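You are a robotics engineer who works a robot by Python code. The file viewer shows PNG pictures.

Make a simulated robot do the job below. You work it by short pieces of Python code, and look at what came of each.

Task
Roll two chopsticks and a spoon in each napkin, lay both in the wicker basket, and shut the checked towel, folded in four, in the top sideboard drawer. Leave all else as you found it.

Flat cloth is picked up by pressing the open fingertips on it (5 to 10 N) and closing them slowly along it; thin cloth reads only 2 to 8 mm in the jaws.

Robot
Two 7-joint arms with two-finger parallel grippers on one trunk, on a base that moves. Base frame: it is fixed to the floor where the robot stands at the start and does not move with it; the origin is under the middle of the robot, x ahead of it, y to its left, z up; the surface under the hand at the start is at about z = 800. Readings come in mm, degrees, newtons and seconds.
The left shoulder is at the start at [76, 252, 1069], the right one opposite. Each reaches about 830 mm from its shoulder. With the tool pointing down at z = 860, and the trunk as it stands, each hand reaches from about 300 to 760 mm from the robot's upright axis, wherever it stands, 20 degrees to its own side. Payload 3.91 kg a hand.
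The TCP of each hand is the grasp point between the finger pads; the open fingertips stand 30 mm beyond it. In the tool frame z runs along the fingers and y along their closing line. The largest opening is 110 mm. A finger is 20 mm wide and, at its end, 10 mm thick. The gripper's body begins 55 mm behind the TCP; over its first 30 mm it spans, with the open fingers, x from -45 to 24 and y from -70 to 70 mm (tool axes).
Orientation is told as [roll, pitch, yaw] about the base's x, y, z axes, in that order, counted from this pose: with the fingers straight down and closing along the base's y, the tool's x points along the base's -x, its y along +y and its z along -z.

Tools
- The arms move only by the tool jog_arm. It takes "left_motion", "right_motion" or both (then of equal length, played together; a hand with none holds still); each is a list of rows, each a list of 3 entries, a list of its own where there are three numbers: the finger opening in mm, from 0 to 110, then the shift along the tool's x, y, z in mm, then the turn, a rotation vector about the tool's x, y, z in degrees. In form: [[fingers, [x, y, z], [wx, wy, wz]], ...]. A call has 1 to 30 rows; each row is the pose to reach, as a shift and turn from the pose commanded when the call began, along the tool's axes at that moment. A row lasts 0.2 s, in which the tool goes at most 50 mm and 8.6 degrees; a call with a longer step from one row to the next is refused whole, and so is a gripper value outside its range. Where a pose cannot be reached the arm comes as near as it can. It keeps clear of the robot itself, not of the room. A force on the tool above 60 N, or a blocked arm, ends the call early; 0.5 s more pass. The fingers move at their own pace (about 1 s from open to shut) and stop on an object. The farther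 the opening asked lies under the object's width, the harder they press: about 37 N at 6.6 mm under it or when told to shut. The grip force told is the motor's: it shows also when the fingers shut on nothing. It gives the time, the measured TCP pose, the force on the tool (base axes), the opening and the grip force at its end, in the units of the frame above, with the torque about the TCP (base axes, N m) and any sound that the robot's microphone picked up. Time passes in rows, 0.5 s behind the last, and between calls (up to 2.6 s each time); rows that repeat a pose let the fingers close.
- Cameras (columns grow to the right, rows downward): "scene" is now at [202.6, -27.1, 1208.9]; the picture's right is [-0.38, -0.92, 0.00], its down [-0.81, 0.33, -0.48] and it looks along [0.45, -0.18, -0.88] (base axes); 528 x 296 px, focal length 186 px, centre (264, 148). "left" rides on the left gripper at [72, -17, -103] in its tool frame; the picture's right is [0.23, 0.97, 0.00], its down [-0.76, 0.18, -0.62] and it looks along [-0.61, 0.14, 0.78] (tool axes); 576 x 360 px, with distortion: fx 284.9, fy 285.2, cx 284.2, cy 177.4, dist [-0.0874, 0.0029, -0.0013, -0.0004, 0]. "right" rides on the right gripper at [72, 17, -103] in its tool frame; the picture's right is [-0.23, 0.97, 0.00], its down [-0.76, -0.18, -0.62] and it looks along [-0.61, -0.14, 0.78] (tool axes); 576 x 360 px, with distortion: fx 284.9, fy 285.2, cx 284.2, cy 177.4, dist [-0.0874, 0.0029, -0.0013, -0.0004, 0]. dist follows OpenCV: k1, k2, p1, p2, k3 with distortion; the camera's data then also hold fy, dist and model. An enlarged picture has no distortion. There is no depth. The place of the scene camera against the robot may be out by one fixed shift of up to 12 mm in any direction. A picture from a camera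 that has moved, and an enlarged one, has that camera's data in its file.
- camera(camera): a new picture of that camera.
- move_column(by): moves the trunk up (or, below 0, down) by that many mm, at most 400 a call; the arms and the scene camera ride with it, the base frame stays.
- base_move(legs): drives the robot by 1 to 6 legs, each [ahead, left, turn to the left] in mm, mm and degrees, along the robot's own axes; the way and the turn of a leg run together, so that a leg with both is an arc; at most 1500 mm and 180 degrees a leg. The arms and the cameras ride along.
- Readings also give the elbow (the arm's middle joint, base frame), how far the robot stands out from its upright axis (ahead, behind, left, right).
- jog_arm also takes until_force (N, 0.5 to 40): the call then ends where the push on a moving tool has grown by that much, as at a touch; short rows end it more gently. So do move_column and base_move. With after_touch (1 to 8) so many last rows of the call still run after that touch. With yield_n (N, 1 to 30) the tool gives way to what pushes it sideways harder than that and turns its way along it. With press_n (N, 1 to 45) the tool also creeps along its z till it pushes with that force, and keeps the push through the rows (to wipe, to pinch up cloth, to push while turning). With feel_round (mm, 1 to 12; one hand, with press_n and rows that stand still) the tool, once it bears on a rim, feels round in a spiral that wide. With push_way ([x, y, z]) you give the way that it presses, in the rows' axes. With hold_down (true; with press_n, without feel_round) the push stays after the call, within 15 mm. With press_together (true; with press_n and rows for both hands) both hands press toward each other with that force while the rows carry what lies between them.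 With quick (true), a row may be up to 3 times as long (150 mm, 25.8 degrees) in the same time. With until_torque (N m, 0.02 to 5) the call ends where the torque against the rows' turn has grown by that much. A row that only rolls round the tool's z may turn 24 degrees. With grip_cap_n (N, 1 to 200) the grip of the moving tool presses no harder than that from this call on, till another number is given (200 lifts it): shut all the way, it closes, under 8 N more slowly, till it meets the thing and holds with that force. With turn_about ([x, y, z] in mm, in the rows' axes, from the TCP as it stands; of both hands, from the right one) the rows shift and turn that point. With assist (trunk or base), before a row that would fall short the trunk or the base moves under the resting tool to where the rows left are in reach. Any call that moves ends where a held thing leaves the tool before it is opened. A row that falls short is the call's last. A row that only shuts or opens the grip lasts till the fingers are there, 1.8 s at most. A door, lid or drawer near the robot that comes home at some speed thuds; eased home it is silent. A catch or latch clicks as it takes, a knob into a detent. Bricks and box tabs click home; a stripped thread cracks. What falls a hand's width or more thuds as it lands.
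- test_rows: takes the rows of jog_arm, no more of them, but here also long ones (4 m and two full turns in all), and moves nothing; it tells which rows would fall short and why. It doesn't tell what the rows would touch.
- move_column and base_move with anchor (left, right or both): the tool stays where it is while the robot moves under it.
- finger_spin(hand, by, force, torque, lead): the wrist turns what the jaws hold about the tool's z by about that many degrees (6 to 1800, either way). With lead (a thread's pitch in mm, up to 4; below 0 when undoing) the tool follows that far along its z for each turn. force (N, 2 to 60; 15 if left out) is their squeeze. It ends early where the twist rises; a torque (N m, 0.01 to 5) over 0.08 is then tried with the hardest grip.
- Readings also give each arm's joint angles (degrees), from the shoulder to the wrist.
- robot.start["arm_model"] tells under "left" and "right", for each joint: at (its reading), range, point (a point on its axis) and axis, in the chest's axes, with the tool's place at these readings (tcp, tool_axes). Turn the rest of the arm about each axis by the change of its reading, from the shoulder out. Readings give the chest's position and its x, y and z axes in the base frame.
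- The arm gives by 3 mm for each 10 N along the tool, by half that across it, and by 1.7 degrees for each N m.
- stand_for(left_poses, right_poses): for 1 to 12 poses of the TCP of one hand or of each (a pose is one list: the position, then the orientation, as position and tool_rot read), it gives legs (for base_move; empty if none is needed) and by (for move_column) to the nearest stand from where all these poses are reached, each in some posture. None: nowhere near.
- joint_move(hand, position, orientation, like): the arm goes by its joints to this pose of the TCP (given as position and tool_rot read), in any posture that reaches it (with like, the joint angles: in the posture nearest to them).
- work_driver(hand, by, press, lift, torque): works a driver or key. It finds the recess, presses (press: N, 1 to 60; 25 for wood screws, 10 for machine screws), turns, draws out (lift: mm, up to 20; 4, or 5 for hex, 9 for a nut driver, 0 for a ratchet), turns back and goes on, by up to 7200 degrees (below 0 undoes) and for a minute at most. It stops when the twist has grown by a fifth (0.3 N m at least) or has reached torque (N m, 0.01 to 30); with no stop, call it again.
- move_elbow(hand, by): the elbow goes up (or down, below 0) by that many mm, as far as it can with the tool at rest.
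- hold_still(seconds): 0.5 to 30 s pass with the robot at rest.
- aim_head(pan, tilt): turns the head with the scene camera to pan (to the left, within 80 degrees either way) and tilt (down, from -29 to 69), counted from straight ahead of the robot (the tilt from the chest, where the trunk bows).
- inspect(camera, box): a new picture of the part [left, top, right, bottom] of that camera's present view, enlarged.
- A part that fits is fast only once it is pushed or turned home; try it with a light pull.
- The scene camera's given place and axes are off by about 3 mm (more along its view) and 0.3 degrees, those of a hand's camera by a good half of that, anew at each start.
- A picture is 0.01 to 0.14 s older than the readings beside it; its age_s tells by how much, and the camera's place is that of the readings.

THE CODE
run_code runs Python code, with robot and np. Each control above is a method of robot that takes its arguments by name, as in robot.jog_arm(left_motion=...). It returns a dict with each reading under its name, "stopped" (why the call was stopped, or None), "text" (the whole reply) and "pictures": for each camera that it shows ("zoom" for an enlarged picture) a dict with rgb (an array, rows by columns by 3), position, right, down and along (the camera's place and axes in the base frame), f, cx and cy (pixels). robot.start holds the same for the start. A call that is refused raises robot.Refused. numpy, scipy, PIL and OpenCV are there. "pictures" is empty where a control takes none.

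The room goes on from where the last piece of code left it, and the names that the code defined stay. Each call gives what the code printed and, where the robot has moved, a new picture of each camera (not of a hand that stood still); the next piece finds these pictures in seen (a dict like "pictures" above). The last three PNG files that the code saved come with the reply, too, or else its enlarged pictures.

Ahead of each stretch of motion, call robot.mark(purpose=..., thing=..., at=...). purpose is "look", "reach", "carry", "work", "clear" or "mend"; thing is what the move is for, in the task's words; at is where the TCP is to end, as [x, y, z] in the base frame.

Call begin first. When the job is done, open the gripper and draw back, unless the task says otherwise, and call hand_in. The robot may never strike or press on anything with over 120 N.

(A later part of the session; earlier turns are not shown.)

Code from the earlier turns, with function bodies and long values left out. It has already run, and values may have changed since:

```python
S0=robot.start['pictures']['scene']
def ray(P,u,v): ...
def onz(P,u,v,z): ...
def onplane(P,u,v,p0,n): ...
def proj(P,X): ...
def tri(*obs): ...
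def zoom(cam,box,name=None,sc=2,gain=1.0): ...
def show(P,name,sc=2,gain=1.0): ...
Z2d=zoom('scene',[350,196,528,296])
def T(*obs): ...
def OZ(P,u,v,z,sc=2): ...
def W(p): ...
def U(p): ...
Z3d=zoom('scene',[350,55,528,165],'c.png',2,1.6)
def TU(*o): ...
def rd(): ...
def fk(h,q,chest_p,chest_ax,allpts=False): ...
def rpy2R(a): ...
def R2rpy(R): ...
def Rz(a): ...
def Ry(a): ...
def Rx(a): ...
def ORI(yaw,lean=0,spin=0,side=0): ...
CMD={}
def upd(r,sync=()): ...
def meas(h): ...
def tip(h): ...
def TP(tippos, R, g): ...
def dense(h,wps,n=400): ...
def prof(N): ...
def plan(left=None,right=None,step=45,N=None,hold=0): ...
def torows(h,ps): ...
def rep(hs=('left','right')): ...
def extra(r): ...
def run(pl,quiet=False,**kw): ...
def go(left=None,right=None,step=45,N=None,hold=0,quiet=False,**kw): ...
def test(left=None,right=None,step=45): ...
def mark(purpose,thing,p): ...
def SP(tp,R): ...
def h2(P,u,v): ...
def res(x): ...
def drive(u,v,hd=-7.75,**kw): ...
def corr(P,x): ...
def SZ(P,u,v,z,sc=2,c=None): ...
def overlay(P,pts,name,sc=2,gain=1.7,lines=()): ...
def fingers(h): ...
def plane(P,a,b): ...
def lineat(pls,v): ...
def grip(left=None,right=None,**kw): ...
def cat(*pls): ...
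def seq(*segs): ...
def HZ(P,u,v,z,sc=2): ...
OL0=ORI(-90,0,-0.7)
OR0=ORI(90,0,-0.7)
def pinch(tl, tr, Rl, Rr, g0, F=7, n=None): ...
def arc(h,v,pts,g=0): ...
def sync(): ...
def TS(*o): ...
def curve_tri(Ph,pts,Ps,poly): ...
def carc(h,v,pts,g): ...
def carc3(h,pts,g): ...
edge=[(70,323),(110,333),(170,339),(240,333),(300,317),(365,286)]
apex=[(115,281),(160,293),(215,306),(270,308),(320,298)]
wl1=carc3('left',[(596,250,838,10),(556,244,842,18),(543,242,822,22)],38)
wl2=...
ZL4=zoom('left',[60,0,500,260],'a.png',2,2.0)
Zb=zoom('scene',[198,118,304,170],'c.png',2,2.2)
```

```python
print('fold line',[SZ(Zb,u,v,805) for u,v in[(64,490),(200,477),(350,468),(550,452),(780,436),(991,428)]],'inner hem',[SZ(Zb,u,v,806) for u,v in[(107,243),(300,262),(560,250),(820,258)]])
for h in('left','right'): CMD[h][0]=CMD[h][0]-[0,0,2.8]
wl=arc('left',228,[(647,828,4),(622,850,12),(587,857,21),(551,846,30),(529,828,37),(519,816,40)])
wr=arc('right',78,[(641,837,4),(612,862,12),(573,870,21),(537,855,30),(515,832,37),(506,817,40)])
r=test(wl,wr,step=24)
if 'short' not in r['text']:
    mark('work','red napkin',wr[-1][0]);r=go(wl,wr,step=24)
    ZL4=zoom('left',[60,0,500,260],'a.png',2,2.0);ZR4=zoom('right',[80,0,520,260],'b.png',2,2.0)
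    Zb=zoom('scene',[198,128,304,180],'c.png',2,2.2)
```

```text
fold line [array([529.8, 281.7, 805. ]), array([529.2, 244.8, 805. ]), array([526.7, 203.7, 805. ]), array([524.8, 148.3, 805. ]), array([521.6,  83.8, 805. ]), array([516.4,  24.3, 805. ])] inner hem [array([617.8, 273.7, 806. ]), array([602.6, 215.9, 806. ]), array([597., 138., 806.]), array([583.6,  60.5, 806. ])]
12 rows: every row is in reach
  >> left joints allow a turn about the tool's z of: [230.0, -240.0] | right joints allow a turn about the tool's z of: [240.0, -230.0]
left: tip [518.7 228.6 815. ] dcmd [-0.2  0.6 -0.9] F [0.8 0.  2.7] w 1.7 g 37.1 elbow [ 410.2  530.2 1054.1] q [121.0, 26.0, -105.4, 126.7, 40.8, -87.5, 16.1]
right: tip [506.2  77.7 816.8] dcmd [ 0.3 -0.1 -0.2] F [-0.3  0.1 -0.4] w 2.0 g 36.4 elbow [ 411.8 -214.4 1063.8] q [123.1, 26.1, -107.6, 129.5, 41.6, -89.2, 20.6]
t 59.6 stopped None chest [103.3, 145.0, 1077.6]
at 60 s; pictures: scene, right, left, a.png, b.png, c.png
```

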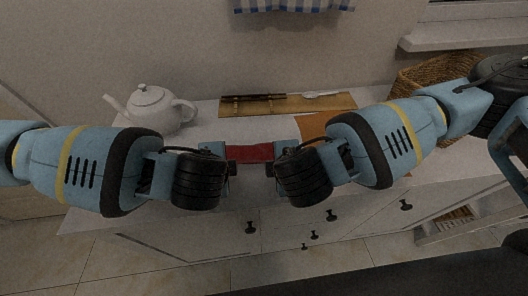

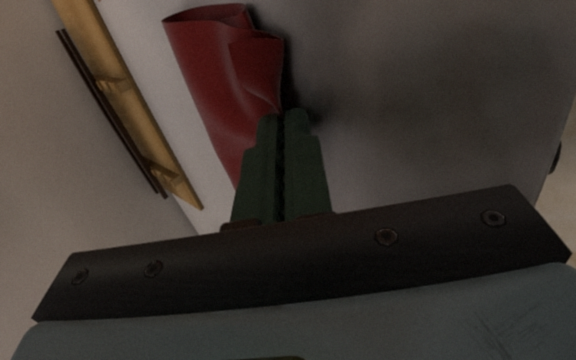

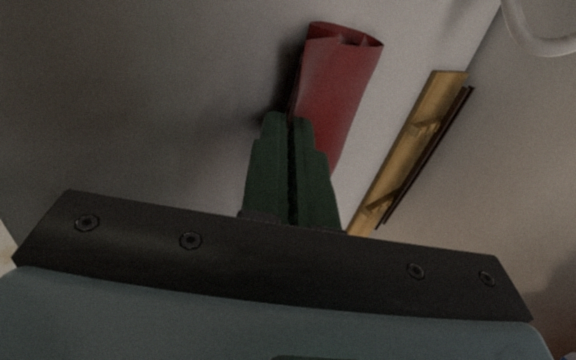

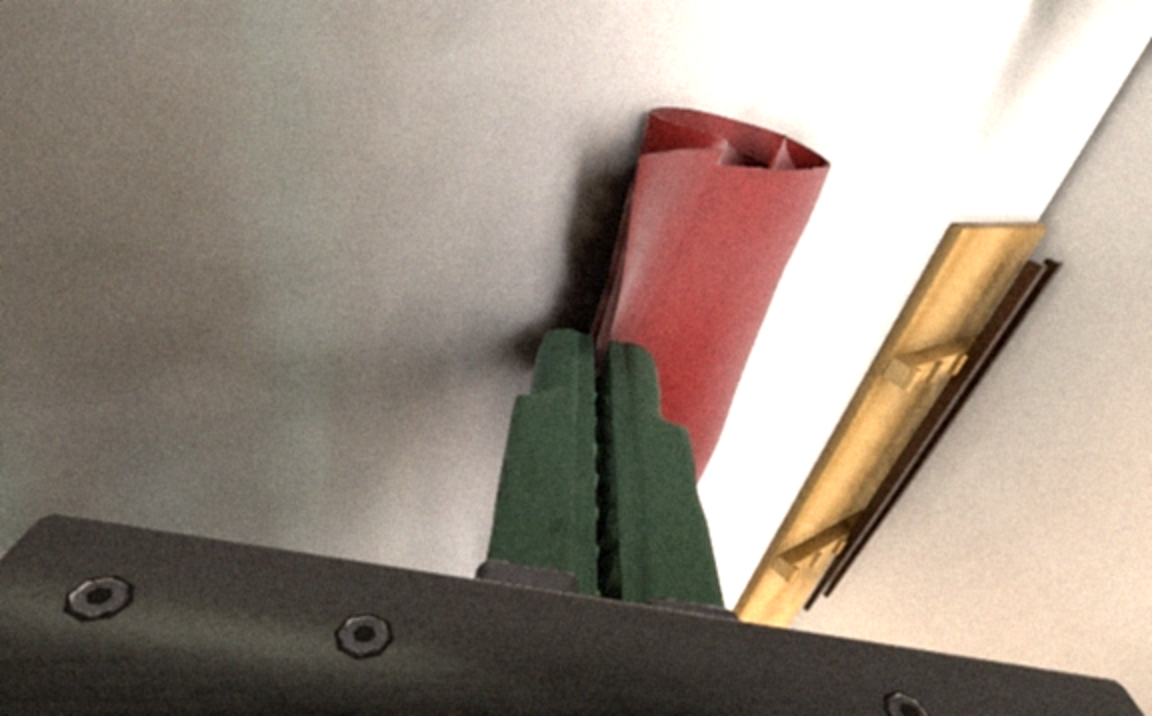

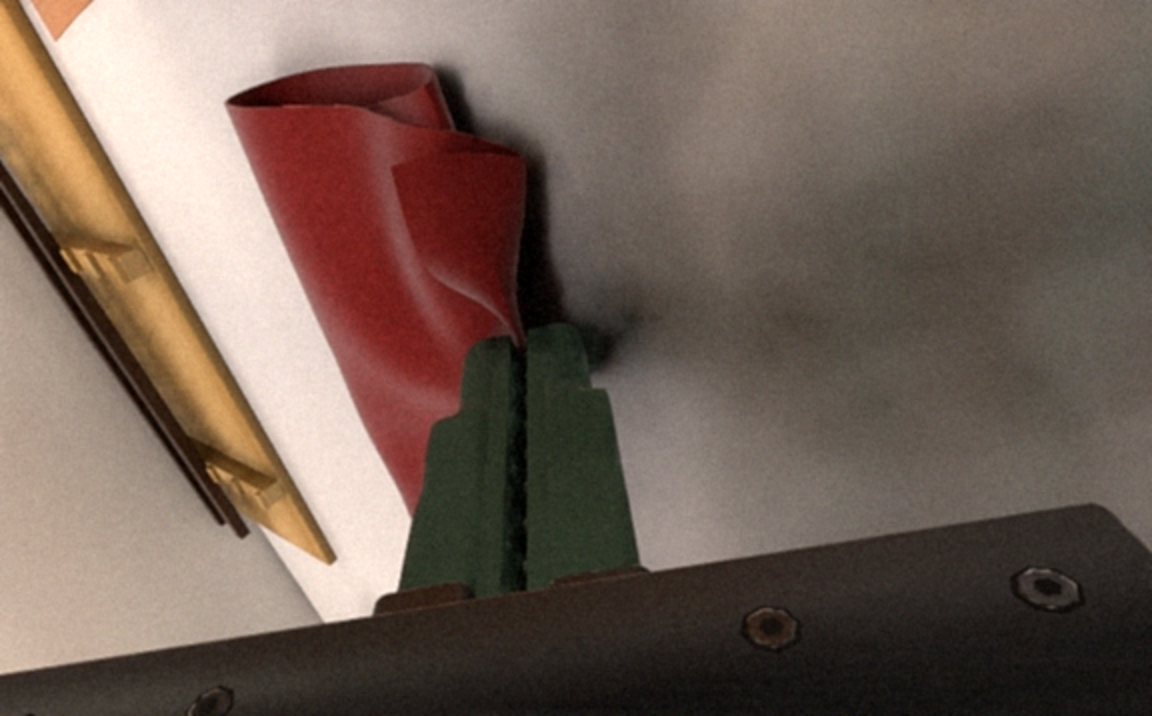

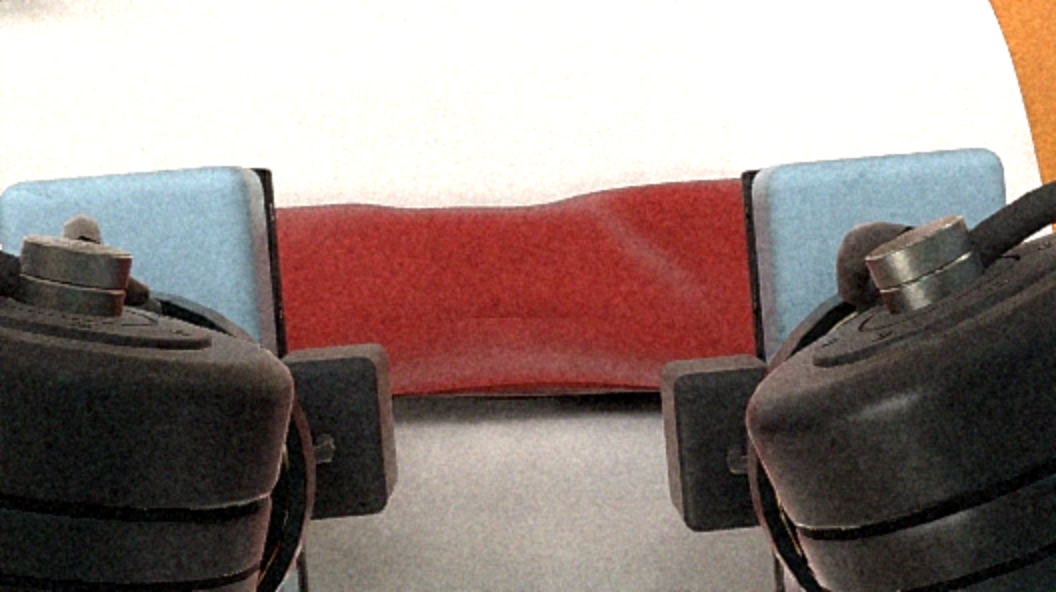

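```python
print('far side',[SZ(Zb,u,v,815) for u,v in[(280,207),(350,204),(450,209),(540,204),(640,185),(740,178)]])
print('near',[SZ(Zb,u,v,808) for u,v in[(400,397),(520,394),(650,394)]],'hem',SZ(Zb,520,318,822))
print('L end',HZ(ZL4,652,110,804),HZ(ZL4,829,165,808),HZ(ZL4,640,155,815),'R end',HZ(ZR4,430,65,804),HZ(ZR4,226,103,810),HZ(ZR4,525,156,812),HZ(ZR4,391,167,822))
Zc=zoom('left',[280,0,410,120],'a.png',2,2.2);Zd=zoom('right',[150,0,330,125],'b.png',2,2.2)
```

```text
far side [array([578.7, 220.6, 815. ]), array([577.2, 200.6, 815. ]), array([571.6, 172.2, 815. ]), array([570. , 146.3, 815. ]), array([573.2, 116.8, 815. ]), array([572. ,  87.4, 815. ])]
near [array([513.8, 190.2, 808. ]), array([510.5, 157.9, 808. ]), array([505.9, 122.8, 808. ])] hem [525.7 155.7 822. ]
L end [528.2 279.7 804. ] [592.3 271.7 808. ] [516.6 274.8 815. ] R end [523.5  16.5 804. ] [596.1  14.7 810. ] [496.7  32.2 812. ] [522.3  29.7 822. ]
at 60 s; pictures: a.png, b.png
```

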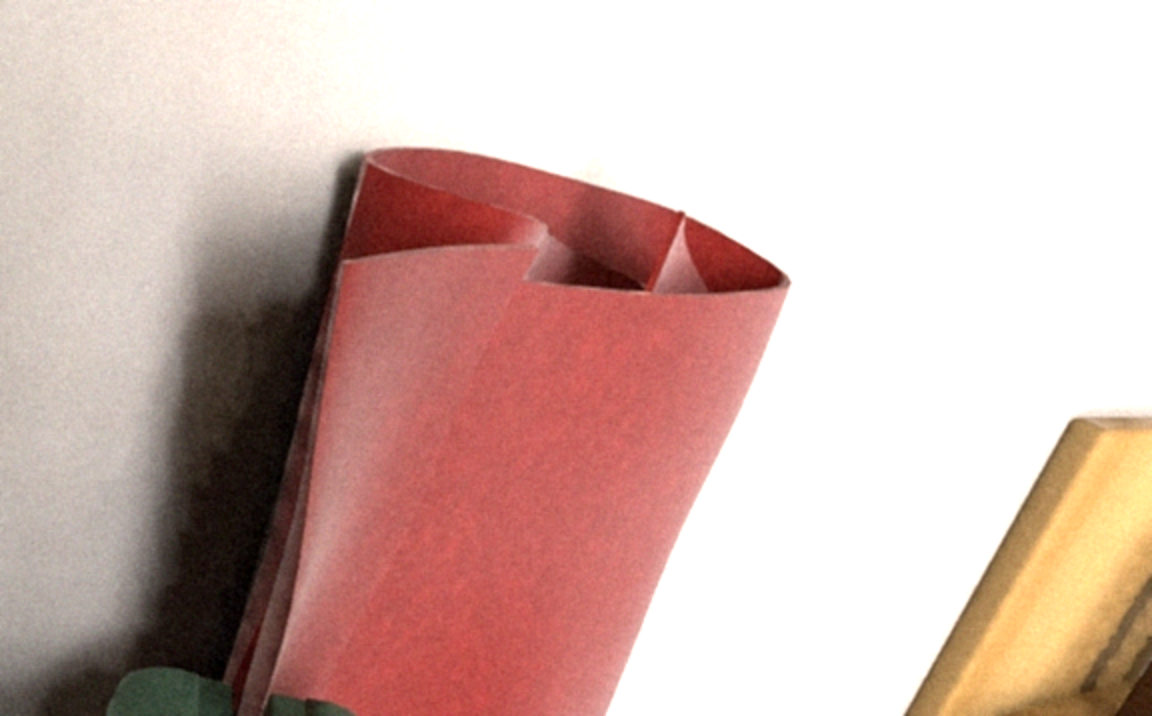

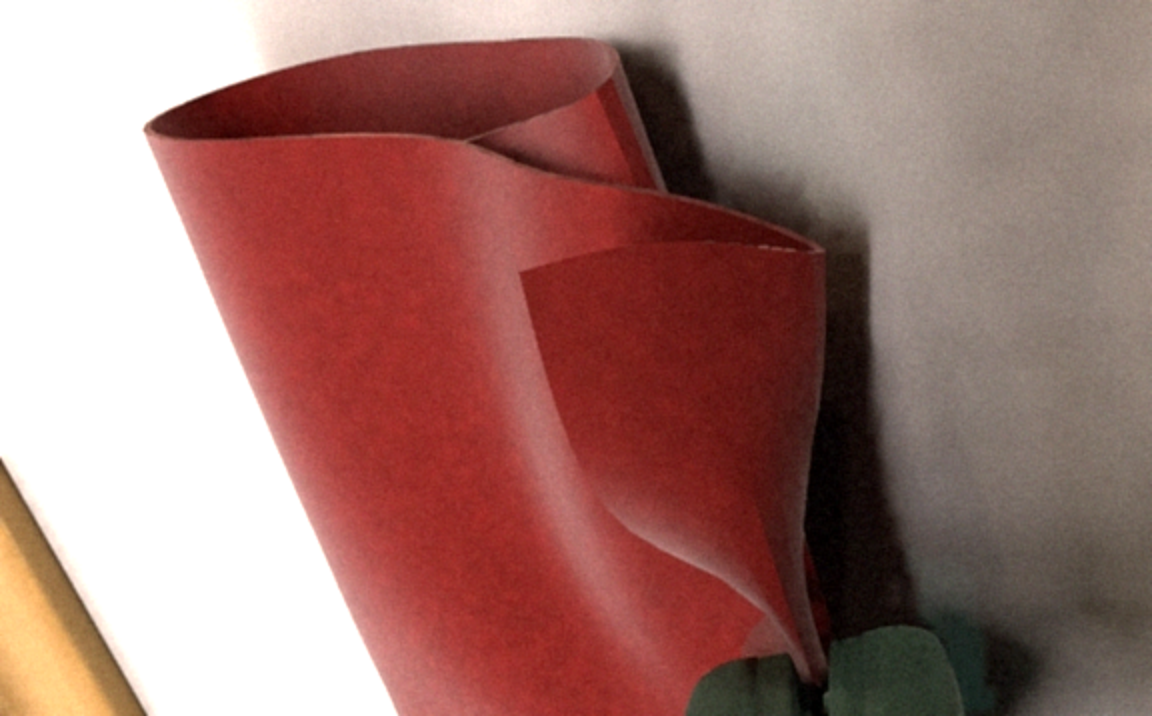

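```python
def farc(h,pts,g):
    # path of the far finger's inner tip corner
    y=-90 if h=='left' else 90
    return [TP([u-g/2*np.cos(np.radians(ln)),v,z-g/2*np.sin(np.radians(ln))],ORI(y,ln,-0.7),g) for u,v,z,ln in pts]
sync()
mark('work','red napkin',TP([503,78,809],ORI(90,22,-.7),0)[0])
wl=arc('left',228,[(512,809,22)]);wr=arc('right',78,[(502,809,22)])
wl2=arc('left',228,[(511,814,20)],14)+farc('left',[(528,226,838,5),(556,224,838,-18)],38)
wr2=arc('right',78,[(501,814,20)],14)+farc('right',[(518,78,842,5),(550,78,843,-18)],38)
r=run(seq(dict(left=wl,right=wr,step=36),('g',{'left':12,'right':12}),dict(left=wl2,right=wr2,step=38)))
ZL4=zoom('left',[60,0,500,260],'a.png',2,2.0);ZR4=zoom('right',[80,0,520,260],'b.png',2,2.0)
Zb=zoom('scene',[198,128,304,180],'c.png',2,2.2)
```

```text
>> left joints allow a turn about the tool's z of: [140.0, -220.0] | right joints allow a turn about the tool's z of: [220.0, -140.0]
left: tip [537.3 224.3 842.9] dcmd [-0.4  0.3 -1. ] F [ 0.1 -0.5 -0.9] w 37.8 g 0.0 elbow [ 427.2  473.8 1060.9] q [120.3, 16.2, -90.8, 76.2, 104.7, -97.8, -30.1]
right: tip [531.9  78.  848.4] dcmd [ 0.1  0.  -0.5] F [0.3 0.2 0.3] w 37.8 g 0.0 elbow [ 424.7 -175.2 1067.8] q [121.7, 19.2, -92.1, 79.6, 106.5, -96.8, -28.2]
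t 62.6 stopped None chest [103.0, 145.1, 1080.2]
at 63 s; pictures: scene, right, left, a.png, b.png, c.png
```

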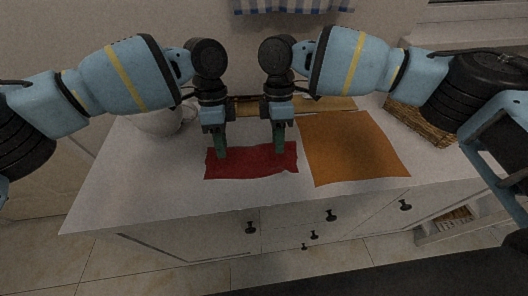

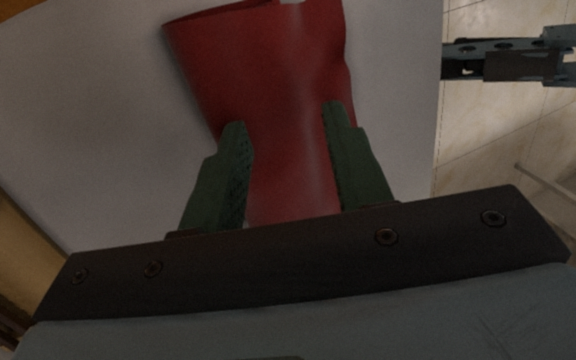

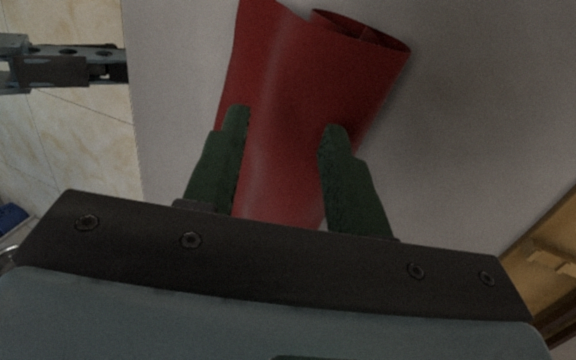

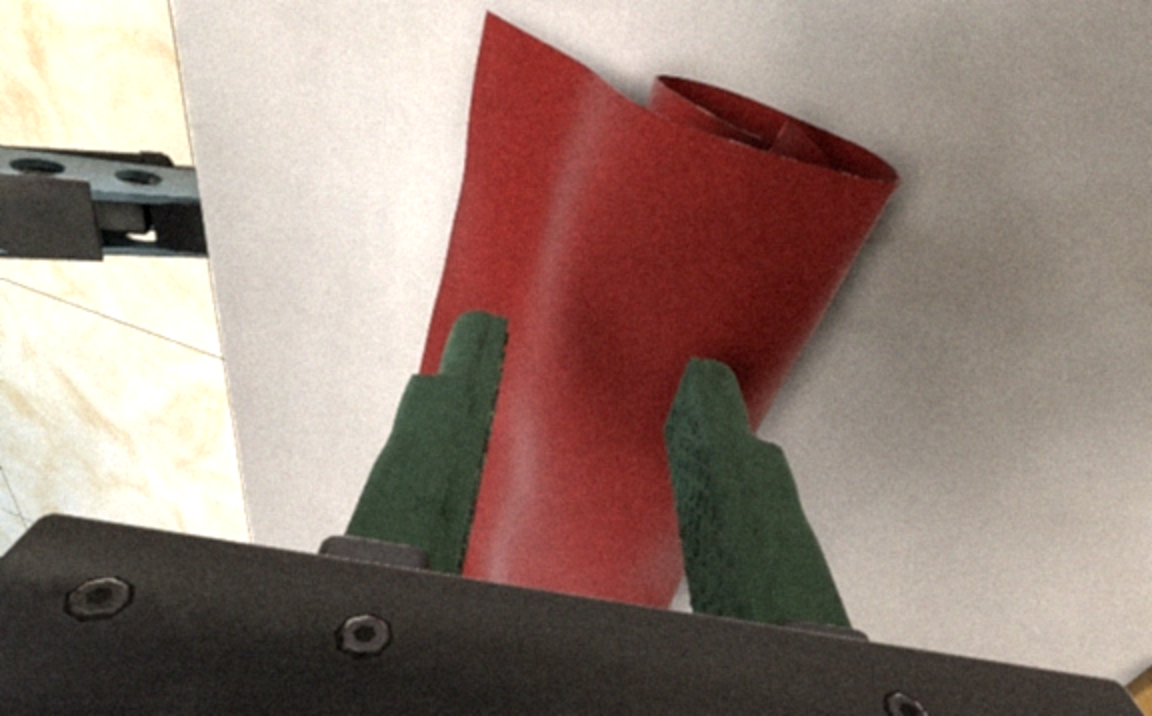

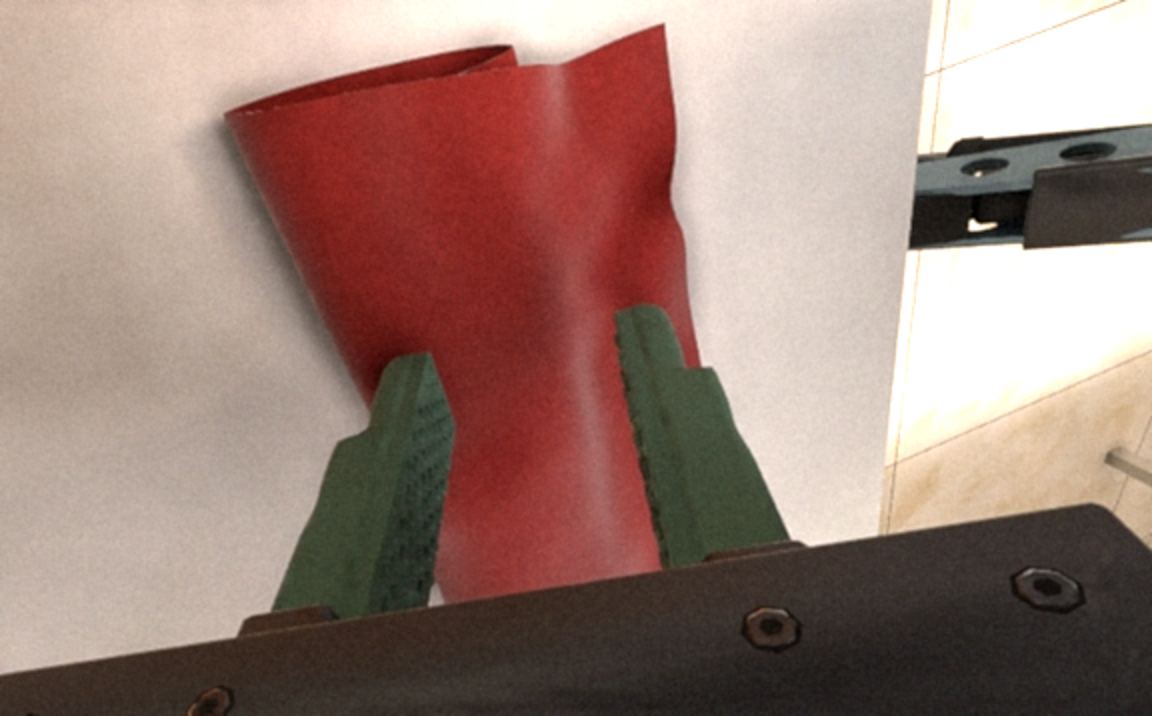

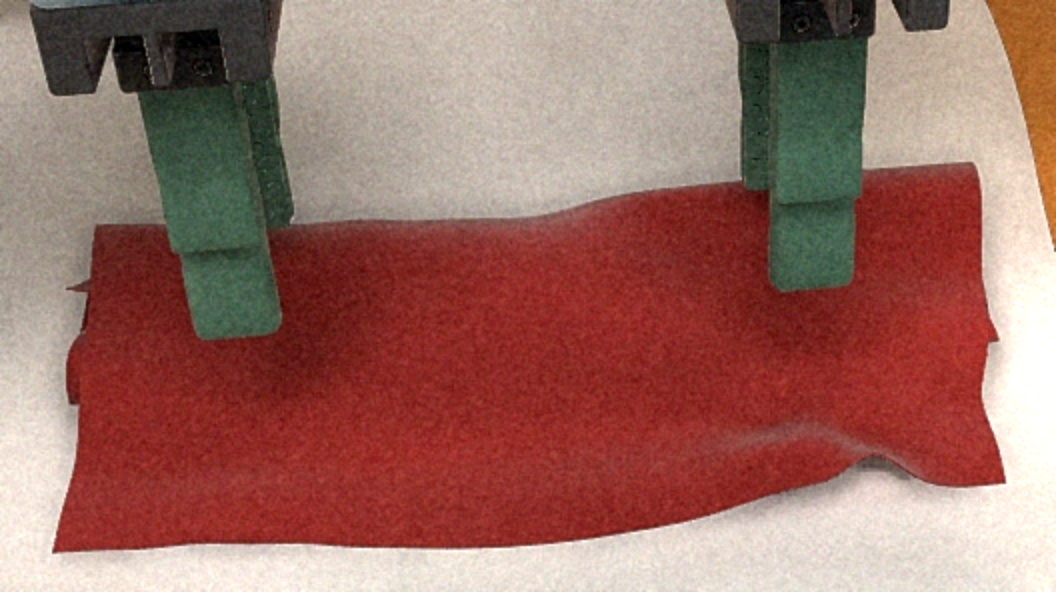

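```python
print('far',[SZ(Zb,u,v,812) for u,v in[(97,225),(350,220),(450,219),(540,216),(640,192),(975,163)]],'tail',[SZ(Zb,u,v,802) for u,v in[(53,551),(450,546),(1005,483)]])
print('L end',TS((ZL4,657,78),(Zb,70,404)),TS((ZL4,897,180),(Zb,97,225)),'R end',TS((ZR4,513,46),(Zb,998,340)),TS((ZR4,226,115),(Zb,975,163)))
wl=[TP([530,270,862],ORI(-90,-5,0),30),TP([530,345,890],ORI(-90,15,-2),16)]
wr=[TP([540,125,852],ORI(90,-6,-.7),60),TP([548,170,832],OR0,74)]
mark('reach','red roll',TP([548,170,804],OR0,74)[0])
r=go(wl,wr,step=36)
ZR4=zoom('right',[80,0,520,260],'b.png',2,2.0)
Zb=zoom('scene',[198,128,304,180],'c.png',2,2.2)
```

```text
far [array([583.1, 274.1, 812. ]), array([575.3, 201.5, 812. ]), array([571.7, 172.7, 812. ]), array([569.4, 146.6, 812. ]), array([574.5, 116.5, 812. ]), array([572.5,  16. , 812. ])] tail [array([483.1, 283. , 802. ]), array([470.9, 180.3, 802. ]), array([470. ,  31.5, 802. ])]
L end (array([527.5, 279.3, 804.5]), [1.4, 1.4]) (array([583.6, 273.9, 811.7]), [0.4, 0.4]) R end (array([509.1,  22.3, 810.6]), [2.5, 2.5]) (array([571.4,  16. , 813. ]), [0.5, 0.5])
  >> left joints allow a turn about the tool's z of: [150.0, -190.0] | right joints allow a turn about the tool's z of: [190.0, -150.0]
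left: tip [530.8 345.1 890.1] dcmd [0.9 0.2 0.1] F [ 0.1 -0.3  0.9] w 14.8 g 0.1 elbow [ 349.4  629.8 1095.9] q [128.2, 46.3, -91.4, 117.8, 81.7, -85.5, -20.3]
right: tip [548.4 169.6 831.2] dcmd [ 0.5 -0.3 -0.8] F [ 0.  -0.1  0.2] w 74.5 g 0.1 elbow [ 433.5 -114.7 1076.1] q [123.6, 8.6, -95.4, 82.1, 92.7, -85.5, -15.9]
t 64.6 stopped None chest [102.9, 144.8, 1079.3]
at 65 s; pictures: scene, right, left, b.png, c.png
```

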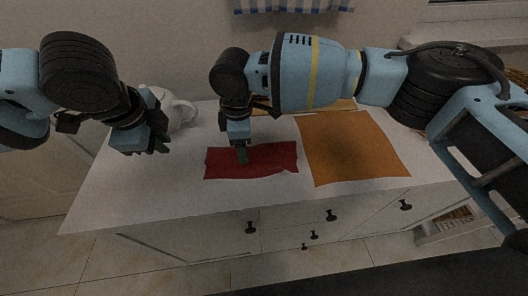

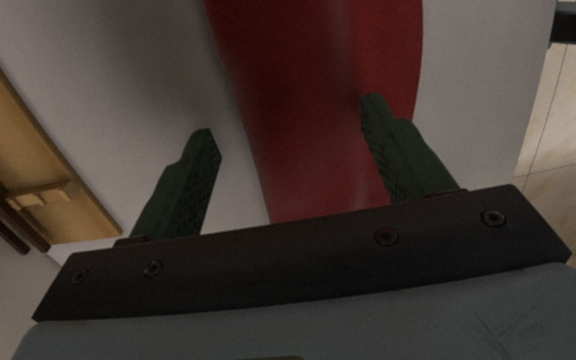

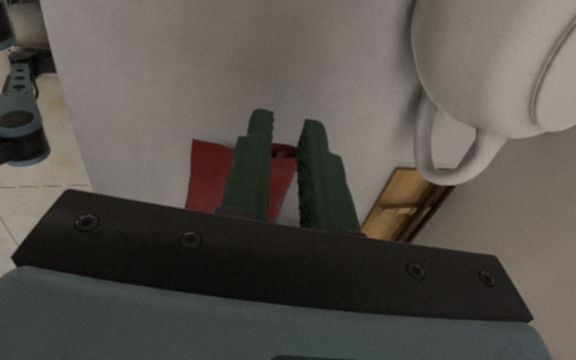

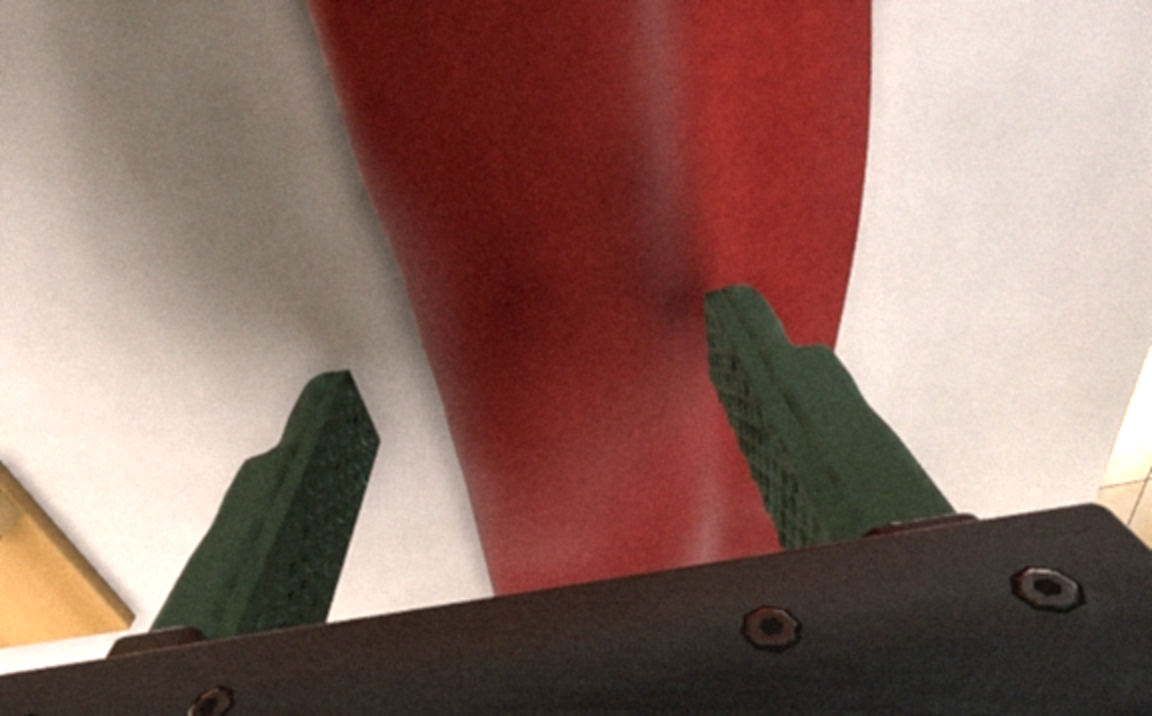

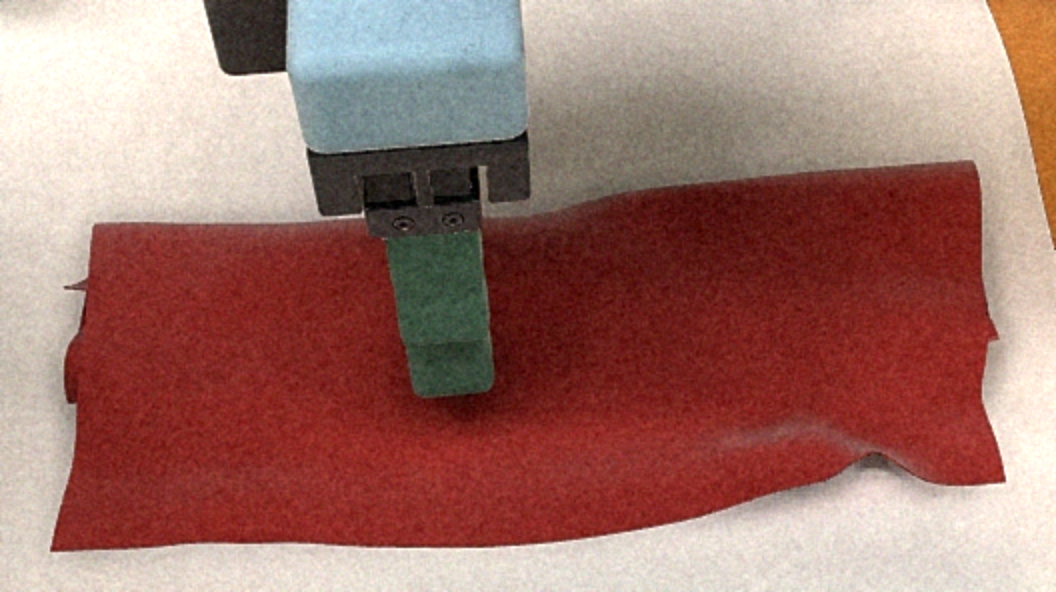

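```python
print(HZ(ZR4,440,390,812),HZ(ZR4,400,265,812),HZ(ZR4,497,595,812),HZ(ZR4,670,250,808))
OG=ORI(90,0,-3)
r=go(right=[TP([541.5,171,818],OG,78),TP([541.5,171,804.5],OG,78)],N=4)
r=run({'right':[TP([541.5,171,804.5],OG,g) for g in(68,58,48,38,20)]},grip_cap_n=12)
ZR4=zoom('right',[80,0,520,260],'b.png',2,2.0)
Zb=zoom('scene',[198,128,304,180],'c.png',2,2.2);Zc=zoom('left',[170,110,330,220],'a.png',2,2.2)
```

```text
[574.2 177.6 812. ] [572.7 144.1 812. ] [580.6 256.1 812. ] [511.5 157.2 808. ]
  >> right joints allow a turn about the tool's z of: [180.0, -160.0]
right: tip [542.  170.3 806.2] dcmd [ 0.8 -0.5  1.7] F [-0.1 -0.9  5.3] w 77.6 g 0.1 elbow [ 433.3 -114.8 1062.1] q [121.2, 8.6, -96.6, 83.0, 90.5, -83.7, -12.5]
t 65.7 stopped None chest [102.5, 144.8, 1079.1]
  >> right joints allow a turn about the tool's z of: [180.0, -160.0]
right: tip [542.  170.7 806.5] dcmd [ 0.5 -0.1  2. ] F [0.2 0.7 6.5] w 44.2 g 9.2 elbow [ 433.3 -114.5 1061.1] q [121.2, 8.7, -96.4, 83.3, 90.1, -83.7, -12.1]
t 73.6 stopped None chest [102.8, 145.0, 1079.1]
at 74 s; pictures: scene, right, b.png, c.png, a.png
```

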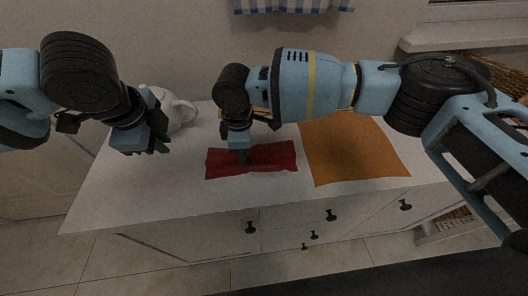

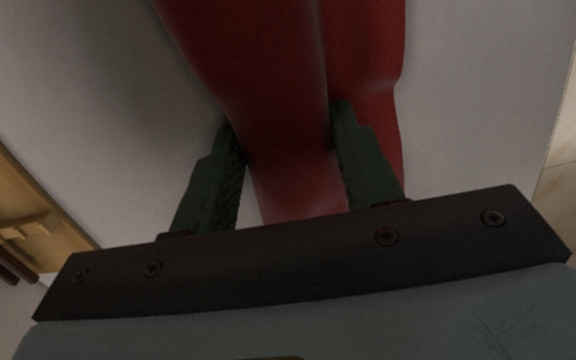

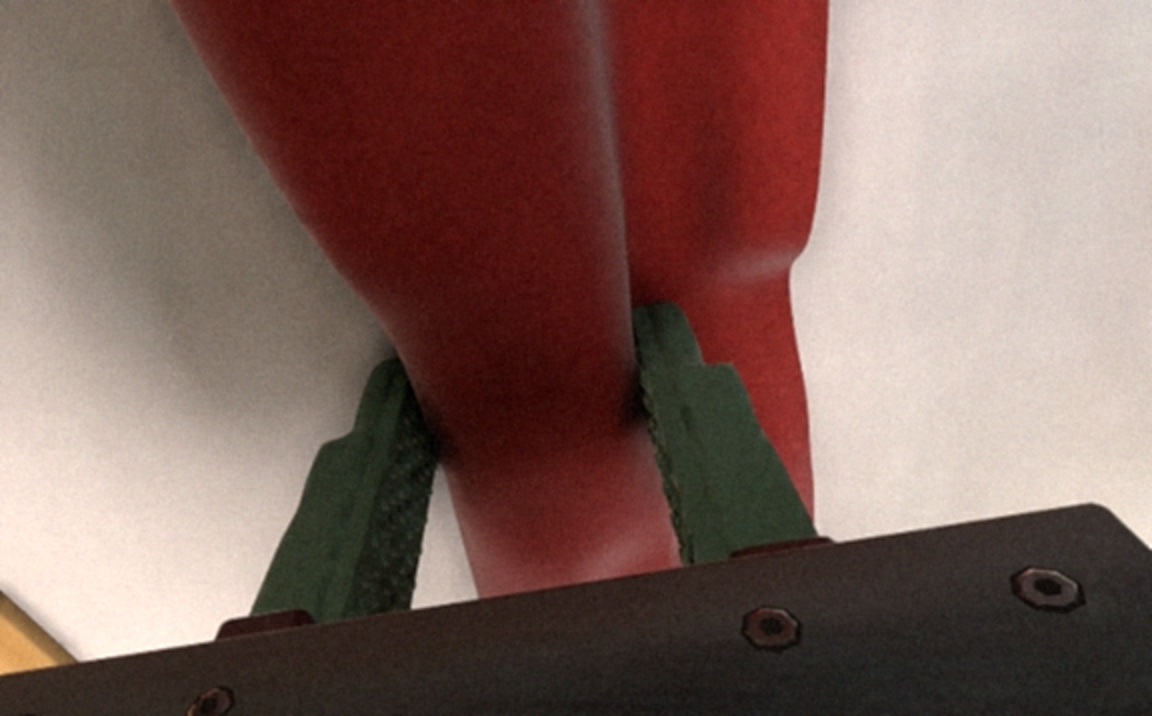

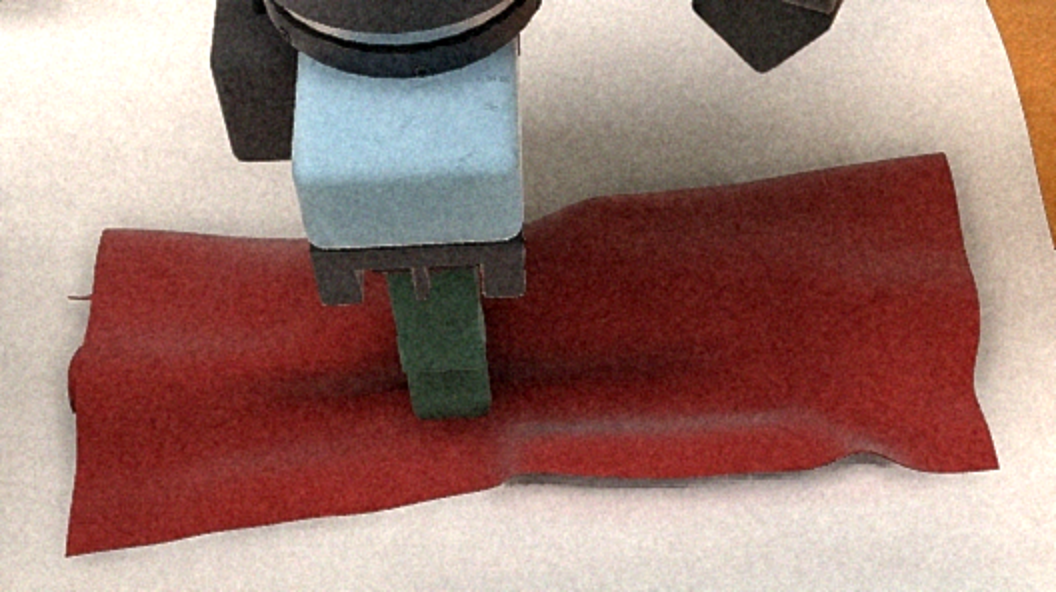

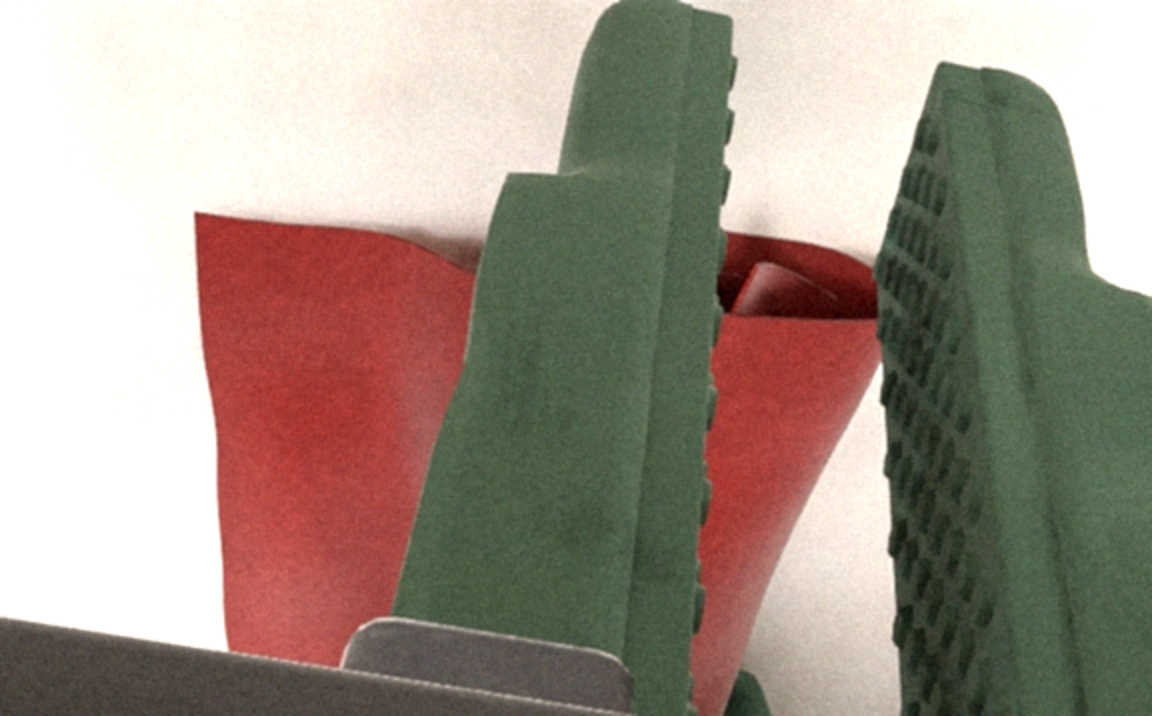

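```python
mark('carry','red roll',TP([560,60,900],OG,20)[0])
r=go(right=[TP([545,168,850],OG,20),TP([560,90,905],ORI(90,0,3),20)],step=32)
ZR4=zoom('right',[80,0,520,260],'b.png',2,2.0)
Zb=zoom('scene',[200,90,380,190],'c.png',2,2.0);Zc=zoom('left',[130,100,400,230],'a.png',2,2.2)
```

```text
>> right joints allow a turn about the tool's z of: [200.0, -140.0]
right: tip [560.1  89.9 905.1] dcmd [ 0.  -0.2  0.1] F [-0.1  0.1 -0.1] w 37.0 g 9.4 elbow [ 418.6 -184.1 1110.1] q [128.8, 20.9, -90.6, 89.1, 96.6, -92.0, -24.4]
t 75.5 stopped None chest [102.8, 145.1, 1081.4]
at 76 s; pictures: scene, right, b.png, c.png, a.png
```

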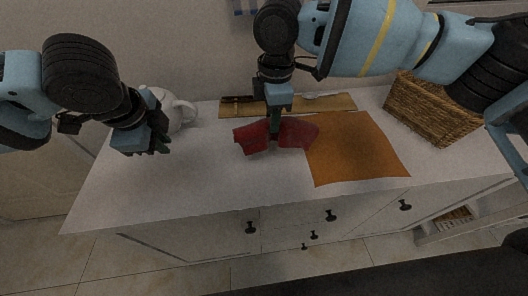

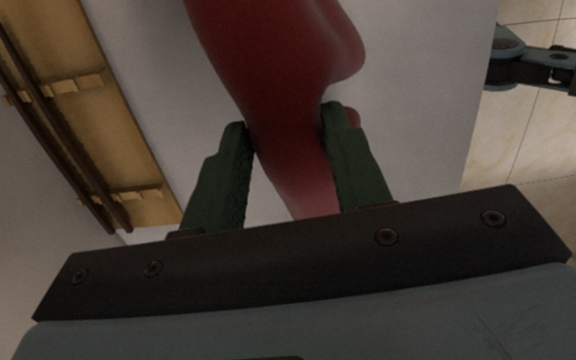

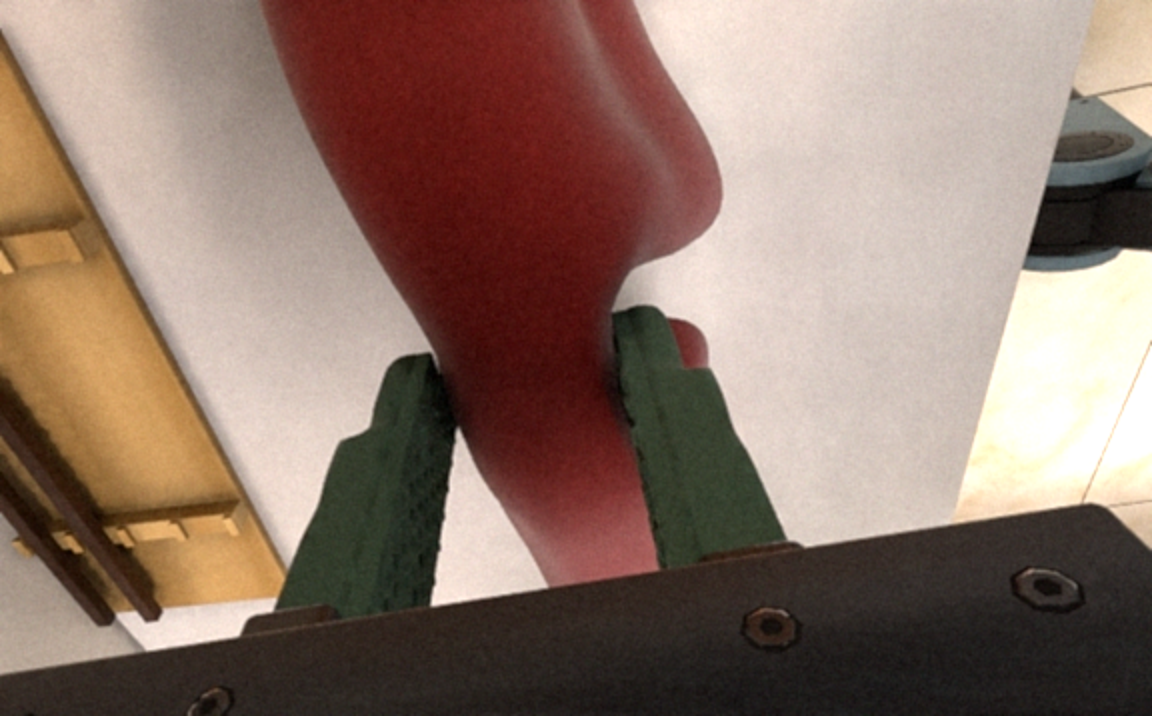

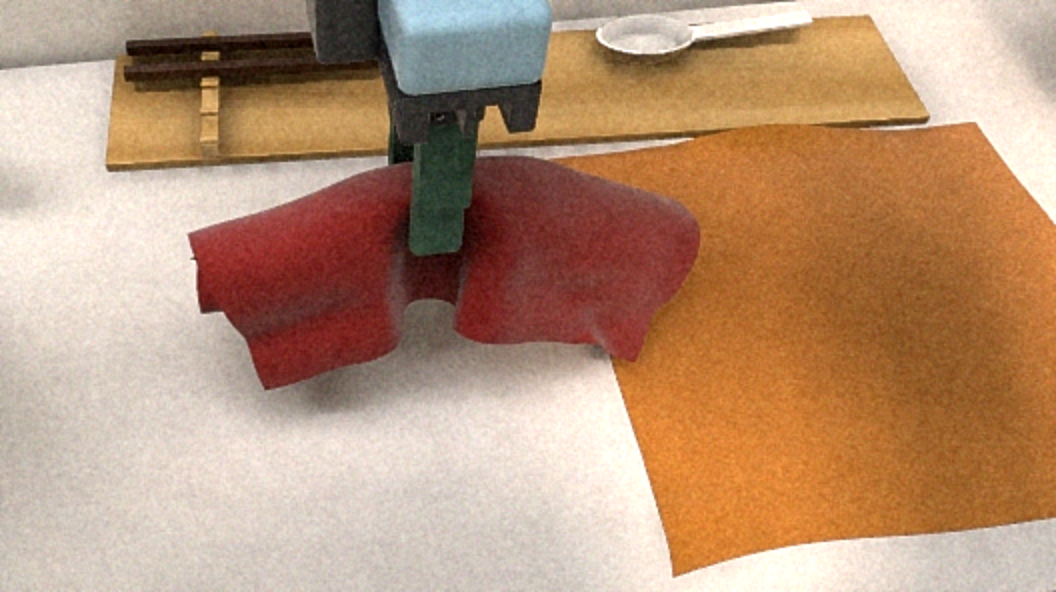

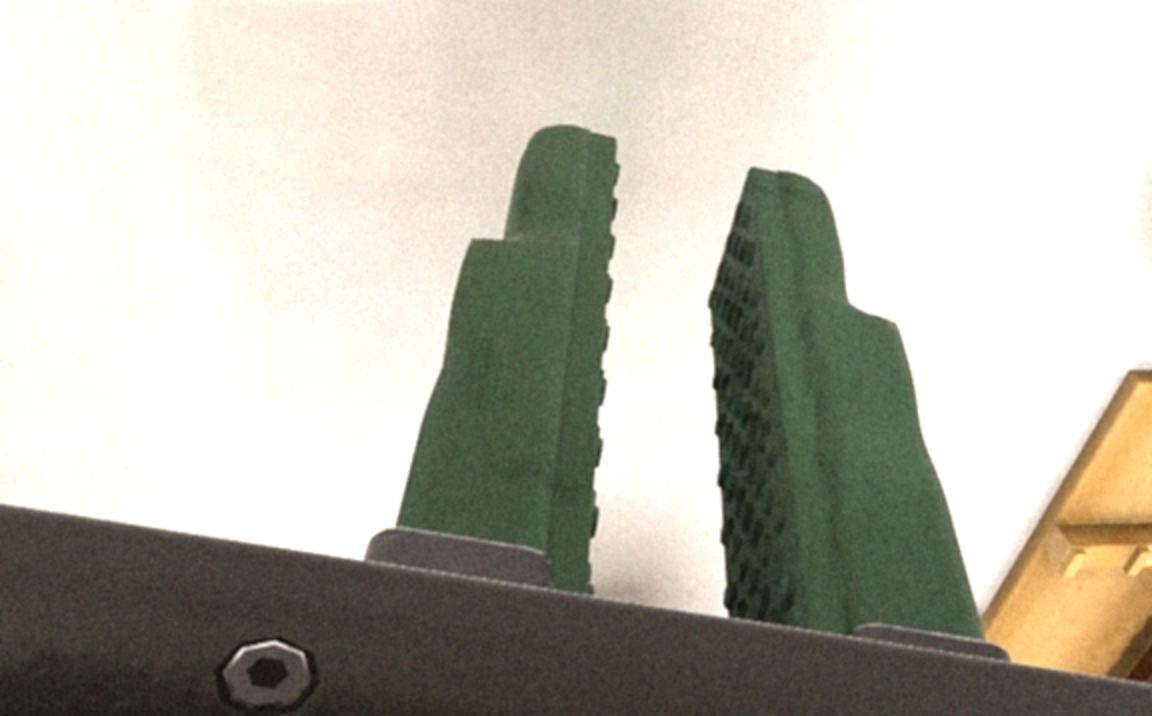

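```python
S6=seen['scene']
Z6=zoom('scene',[370,40,528,160],'a.png',2,1.8)
for zr in (915,925,935):
    print(zr,'rim',[SZ(Z3d,u,v,zr) for u,v in[(268,140),(690,440),(700,30)]],SZ(S0,1415,70,zr,3))
print('floor',[SZ(Z3d,u,v,805) for u,v in[(192,320),(465,575),(575,190),(850,378)]])
print(TS((Z3d,270,140),(Z2d,197,262)))
```

```text
915 rim [array([ 712.3, -327.9,  915. ]), array([ 488.9, -421.9,  915. ]), array([ 837.2, -654. ,  915. ])] [ 614.8 -739.4  915. ]
925 rim [array([ 696.6, -316.8,  925. ]), array([ 480.1, -407.9,  925. ]), array([ 817.6, -632.7,  925. ])] [ 601.2 -715.2  925. ]
935 rim [array([ 680.8, -305.7,  935. ]), array([ 471.3, -393.8,  935. ]), array([ 798. , -611.4,  935. ])] [ 587.6 -690.8  935. ]
floor [array([ 685.4, -324.8,  805. ]), array([ 492.6, -400.2,  805. ]), array([ 823.5, -648.1,  805. ]), array([ 635.2, -706.5,  805. ])]
(array([ 706.6, -325.1,  918.6]), [0.1, 0.1])
at 76 s; pictures: a.png
```

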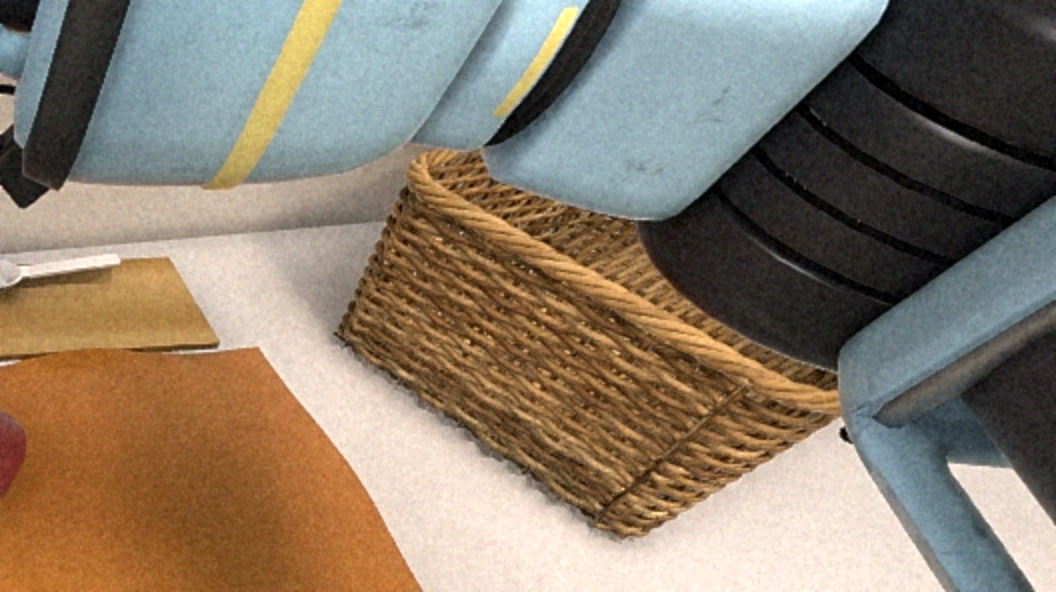

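```python
OB=ORI(90,0,21-2.5)
wr=[TP([590,-20,985],ORI(90,0,10),20),TP([630,-205,1010],OB,20)]
r=test(right=wr,step=35)
if 'short' not in r['text']:
    mark('carry','red roll',TP([630,-495,1010],OB,20)[0])
    r=go(right=wr,step=35,quiet=True)
    r=drive(25,-135)
    Z7=zoom('scene',[330,20,528,170],'a.png',2,1.8);R7=robot.camera(camera='right')['pictures']['right'];show(R7,'b.png',2,1.8)
```

```text
11 rows: every row is in reach
  >> right joints allow a turn about the tool's z of: [250.0, -80.0]
base [  27.8 -130.8    0. ] -7.0 [670.0, 310.0, 530.0, 530.0]
left: tip [531.5  60.8 889.9] dcmd [0. 0. 0.] F [0.3 0.3 1.2] w 14.8 g 0.1 elbow [ 347.8  344.  1095.1] q [128.4, 46.2, -91.2, 117.8, 81.9, -85.7, -20.3]
right: tip [ 635.3 -488.7 1009.5] dcmd [0. 0. 0.] F [ 0.  -0.3 -0.2] w 37.0 g 9.7 elbow [ 356.6 -588.3 1139.1] q [137.8, 43.8, -87.8, 67.9, 95.7, -106.4, -83.0]
t 89.4 stopped None chest [67.0, -140.3, 1077.7]
at 90 s; pictures: scene, right, left, a.png, b.png
```

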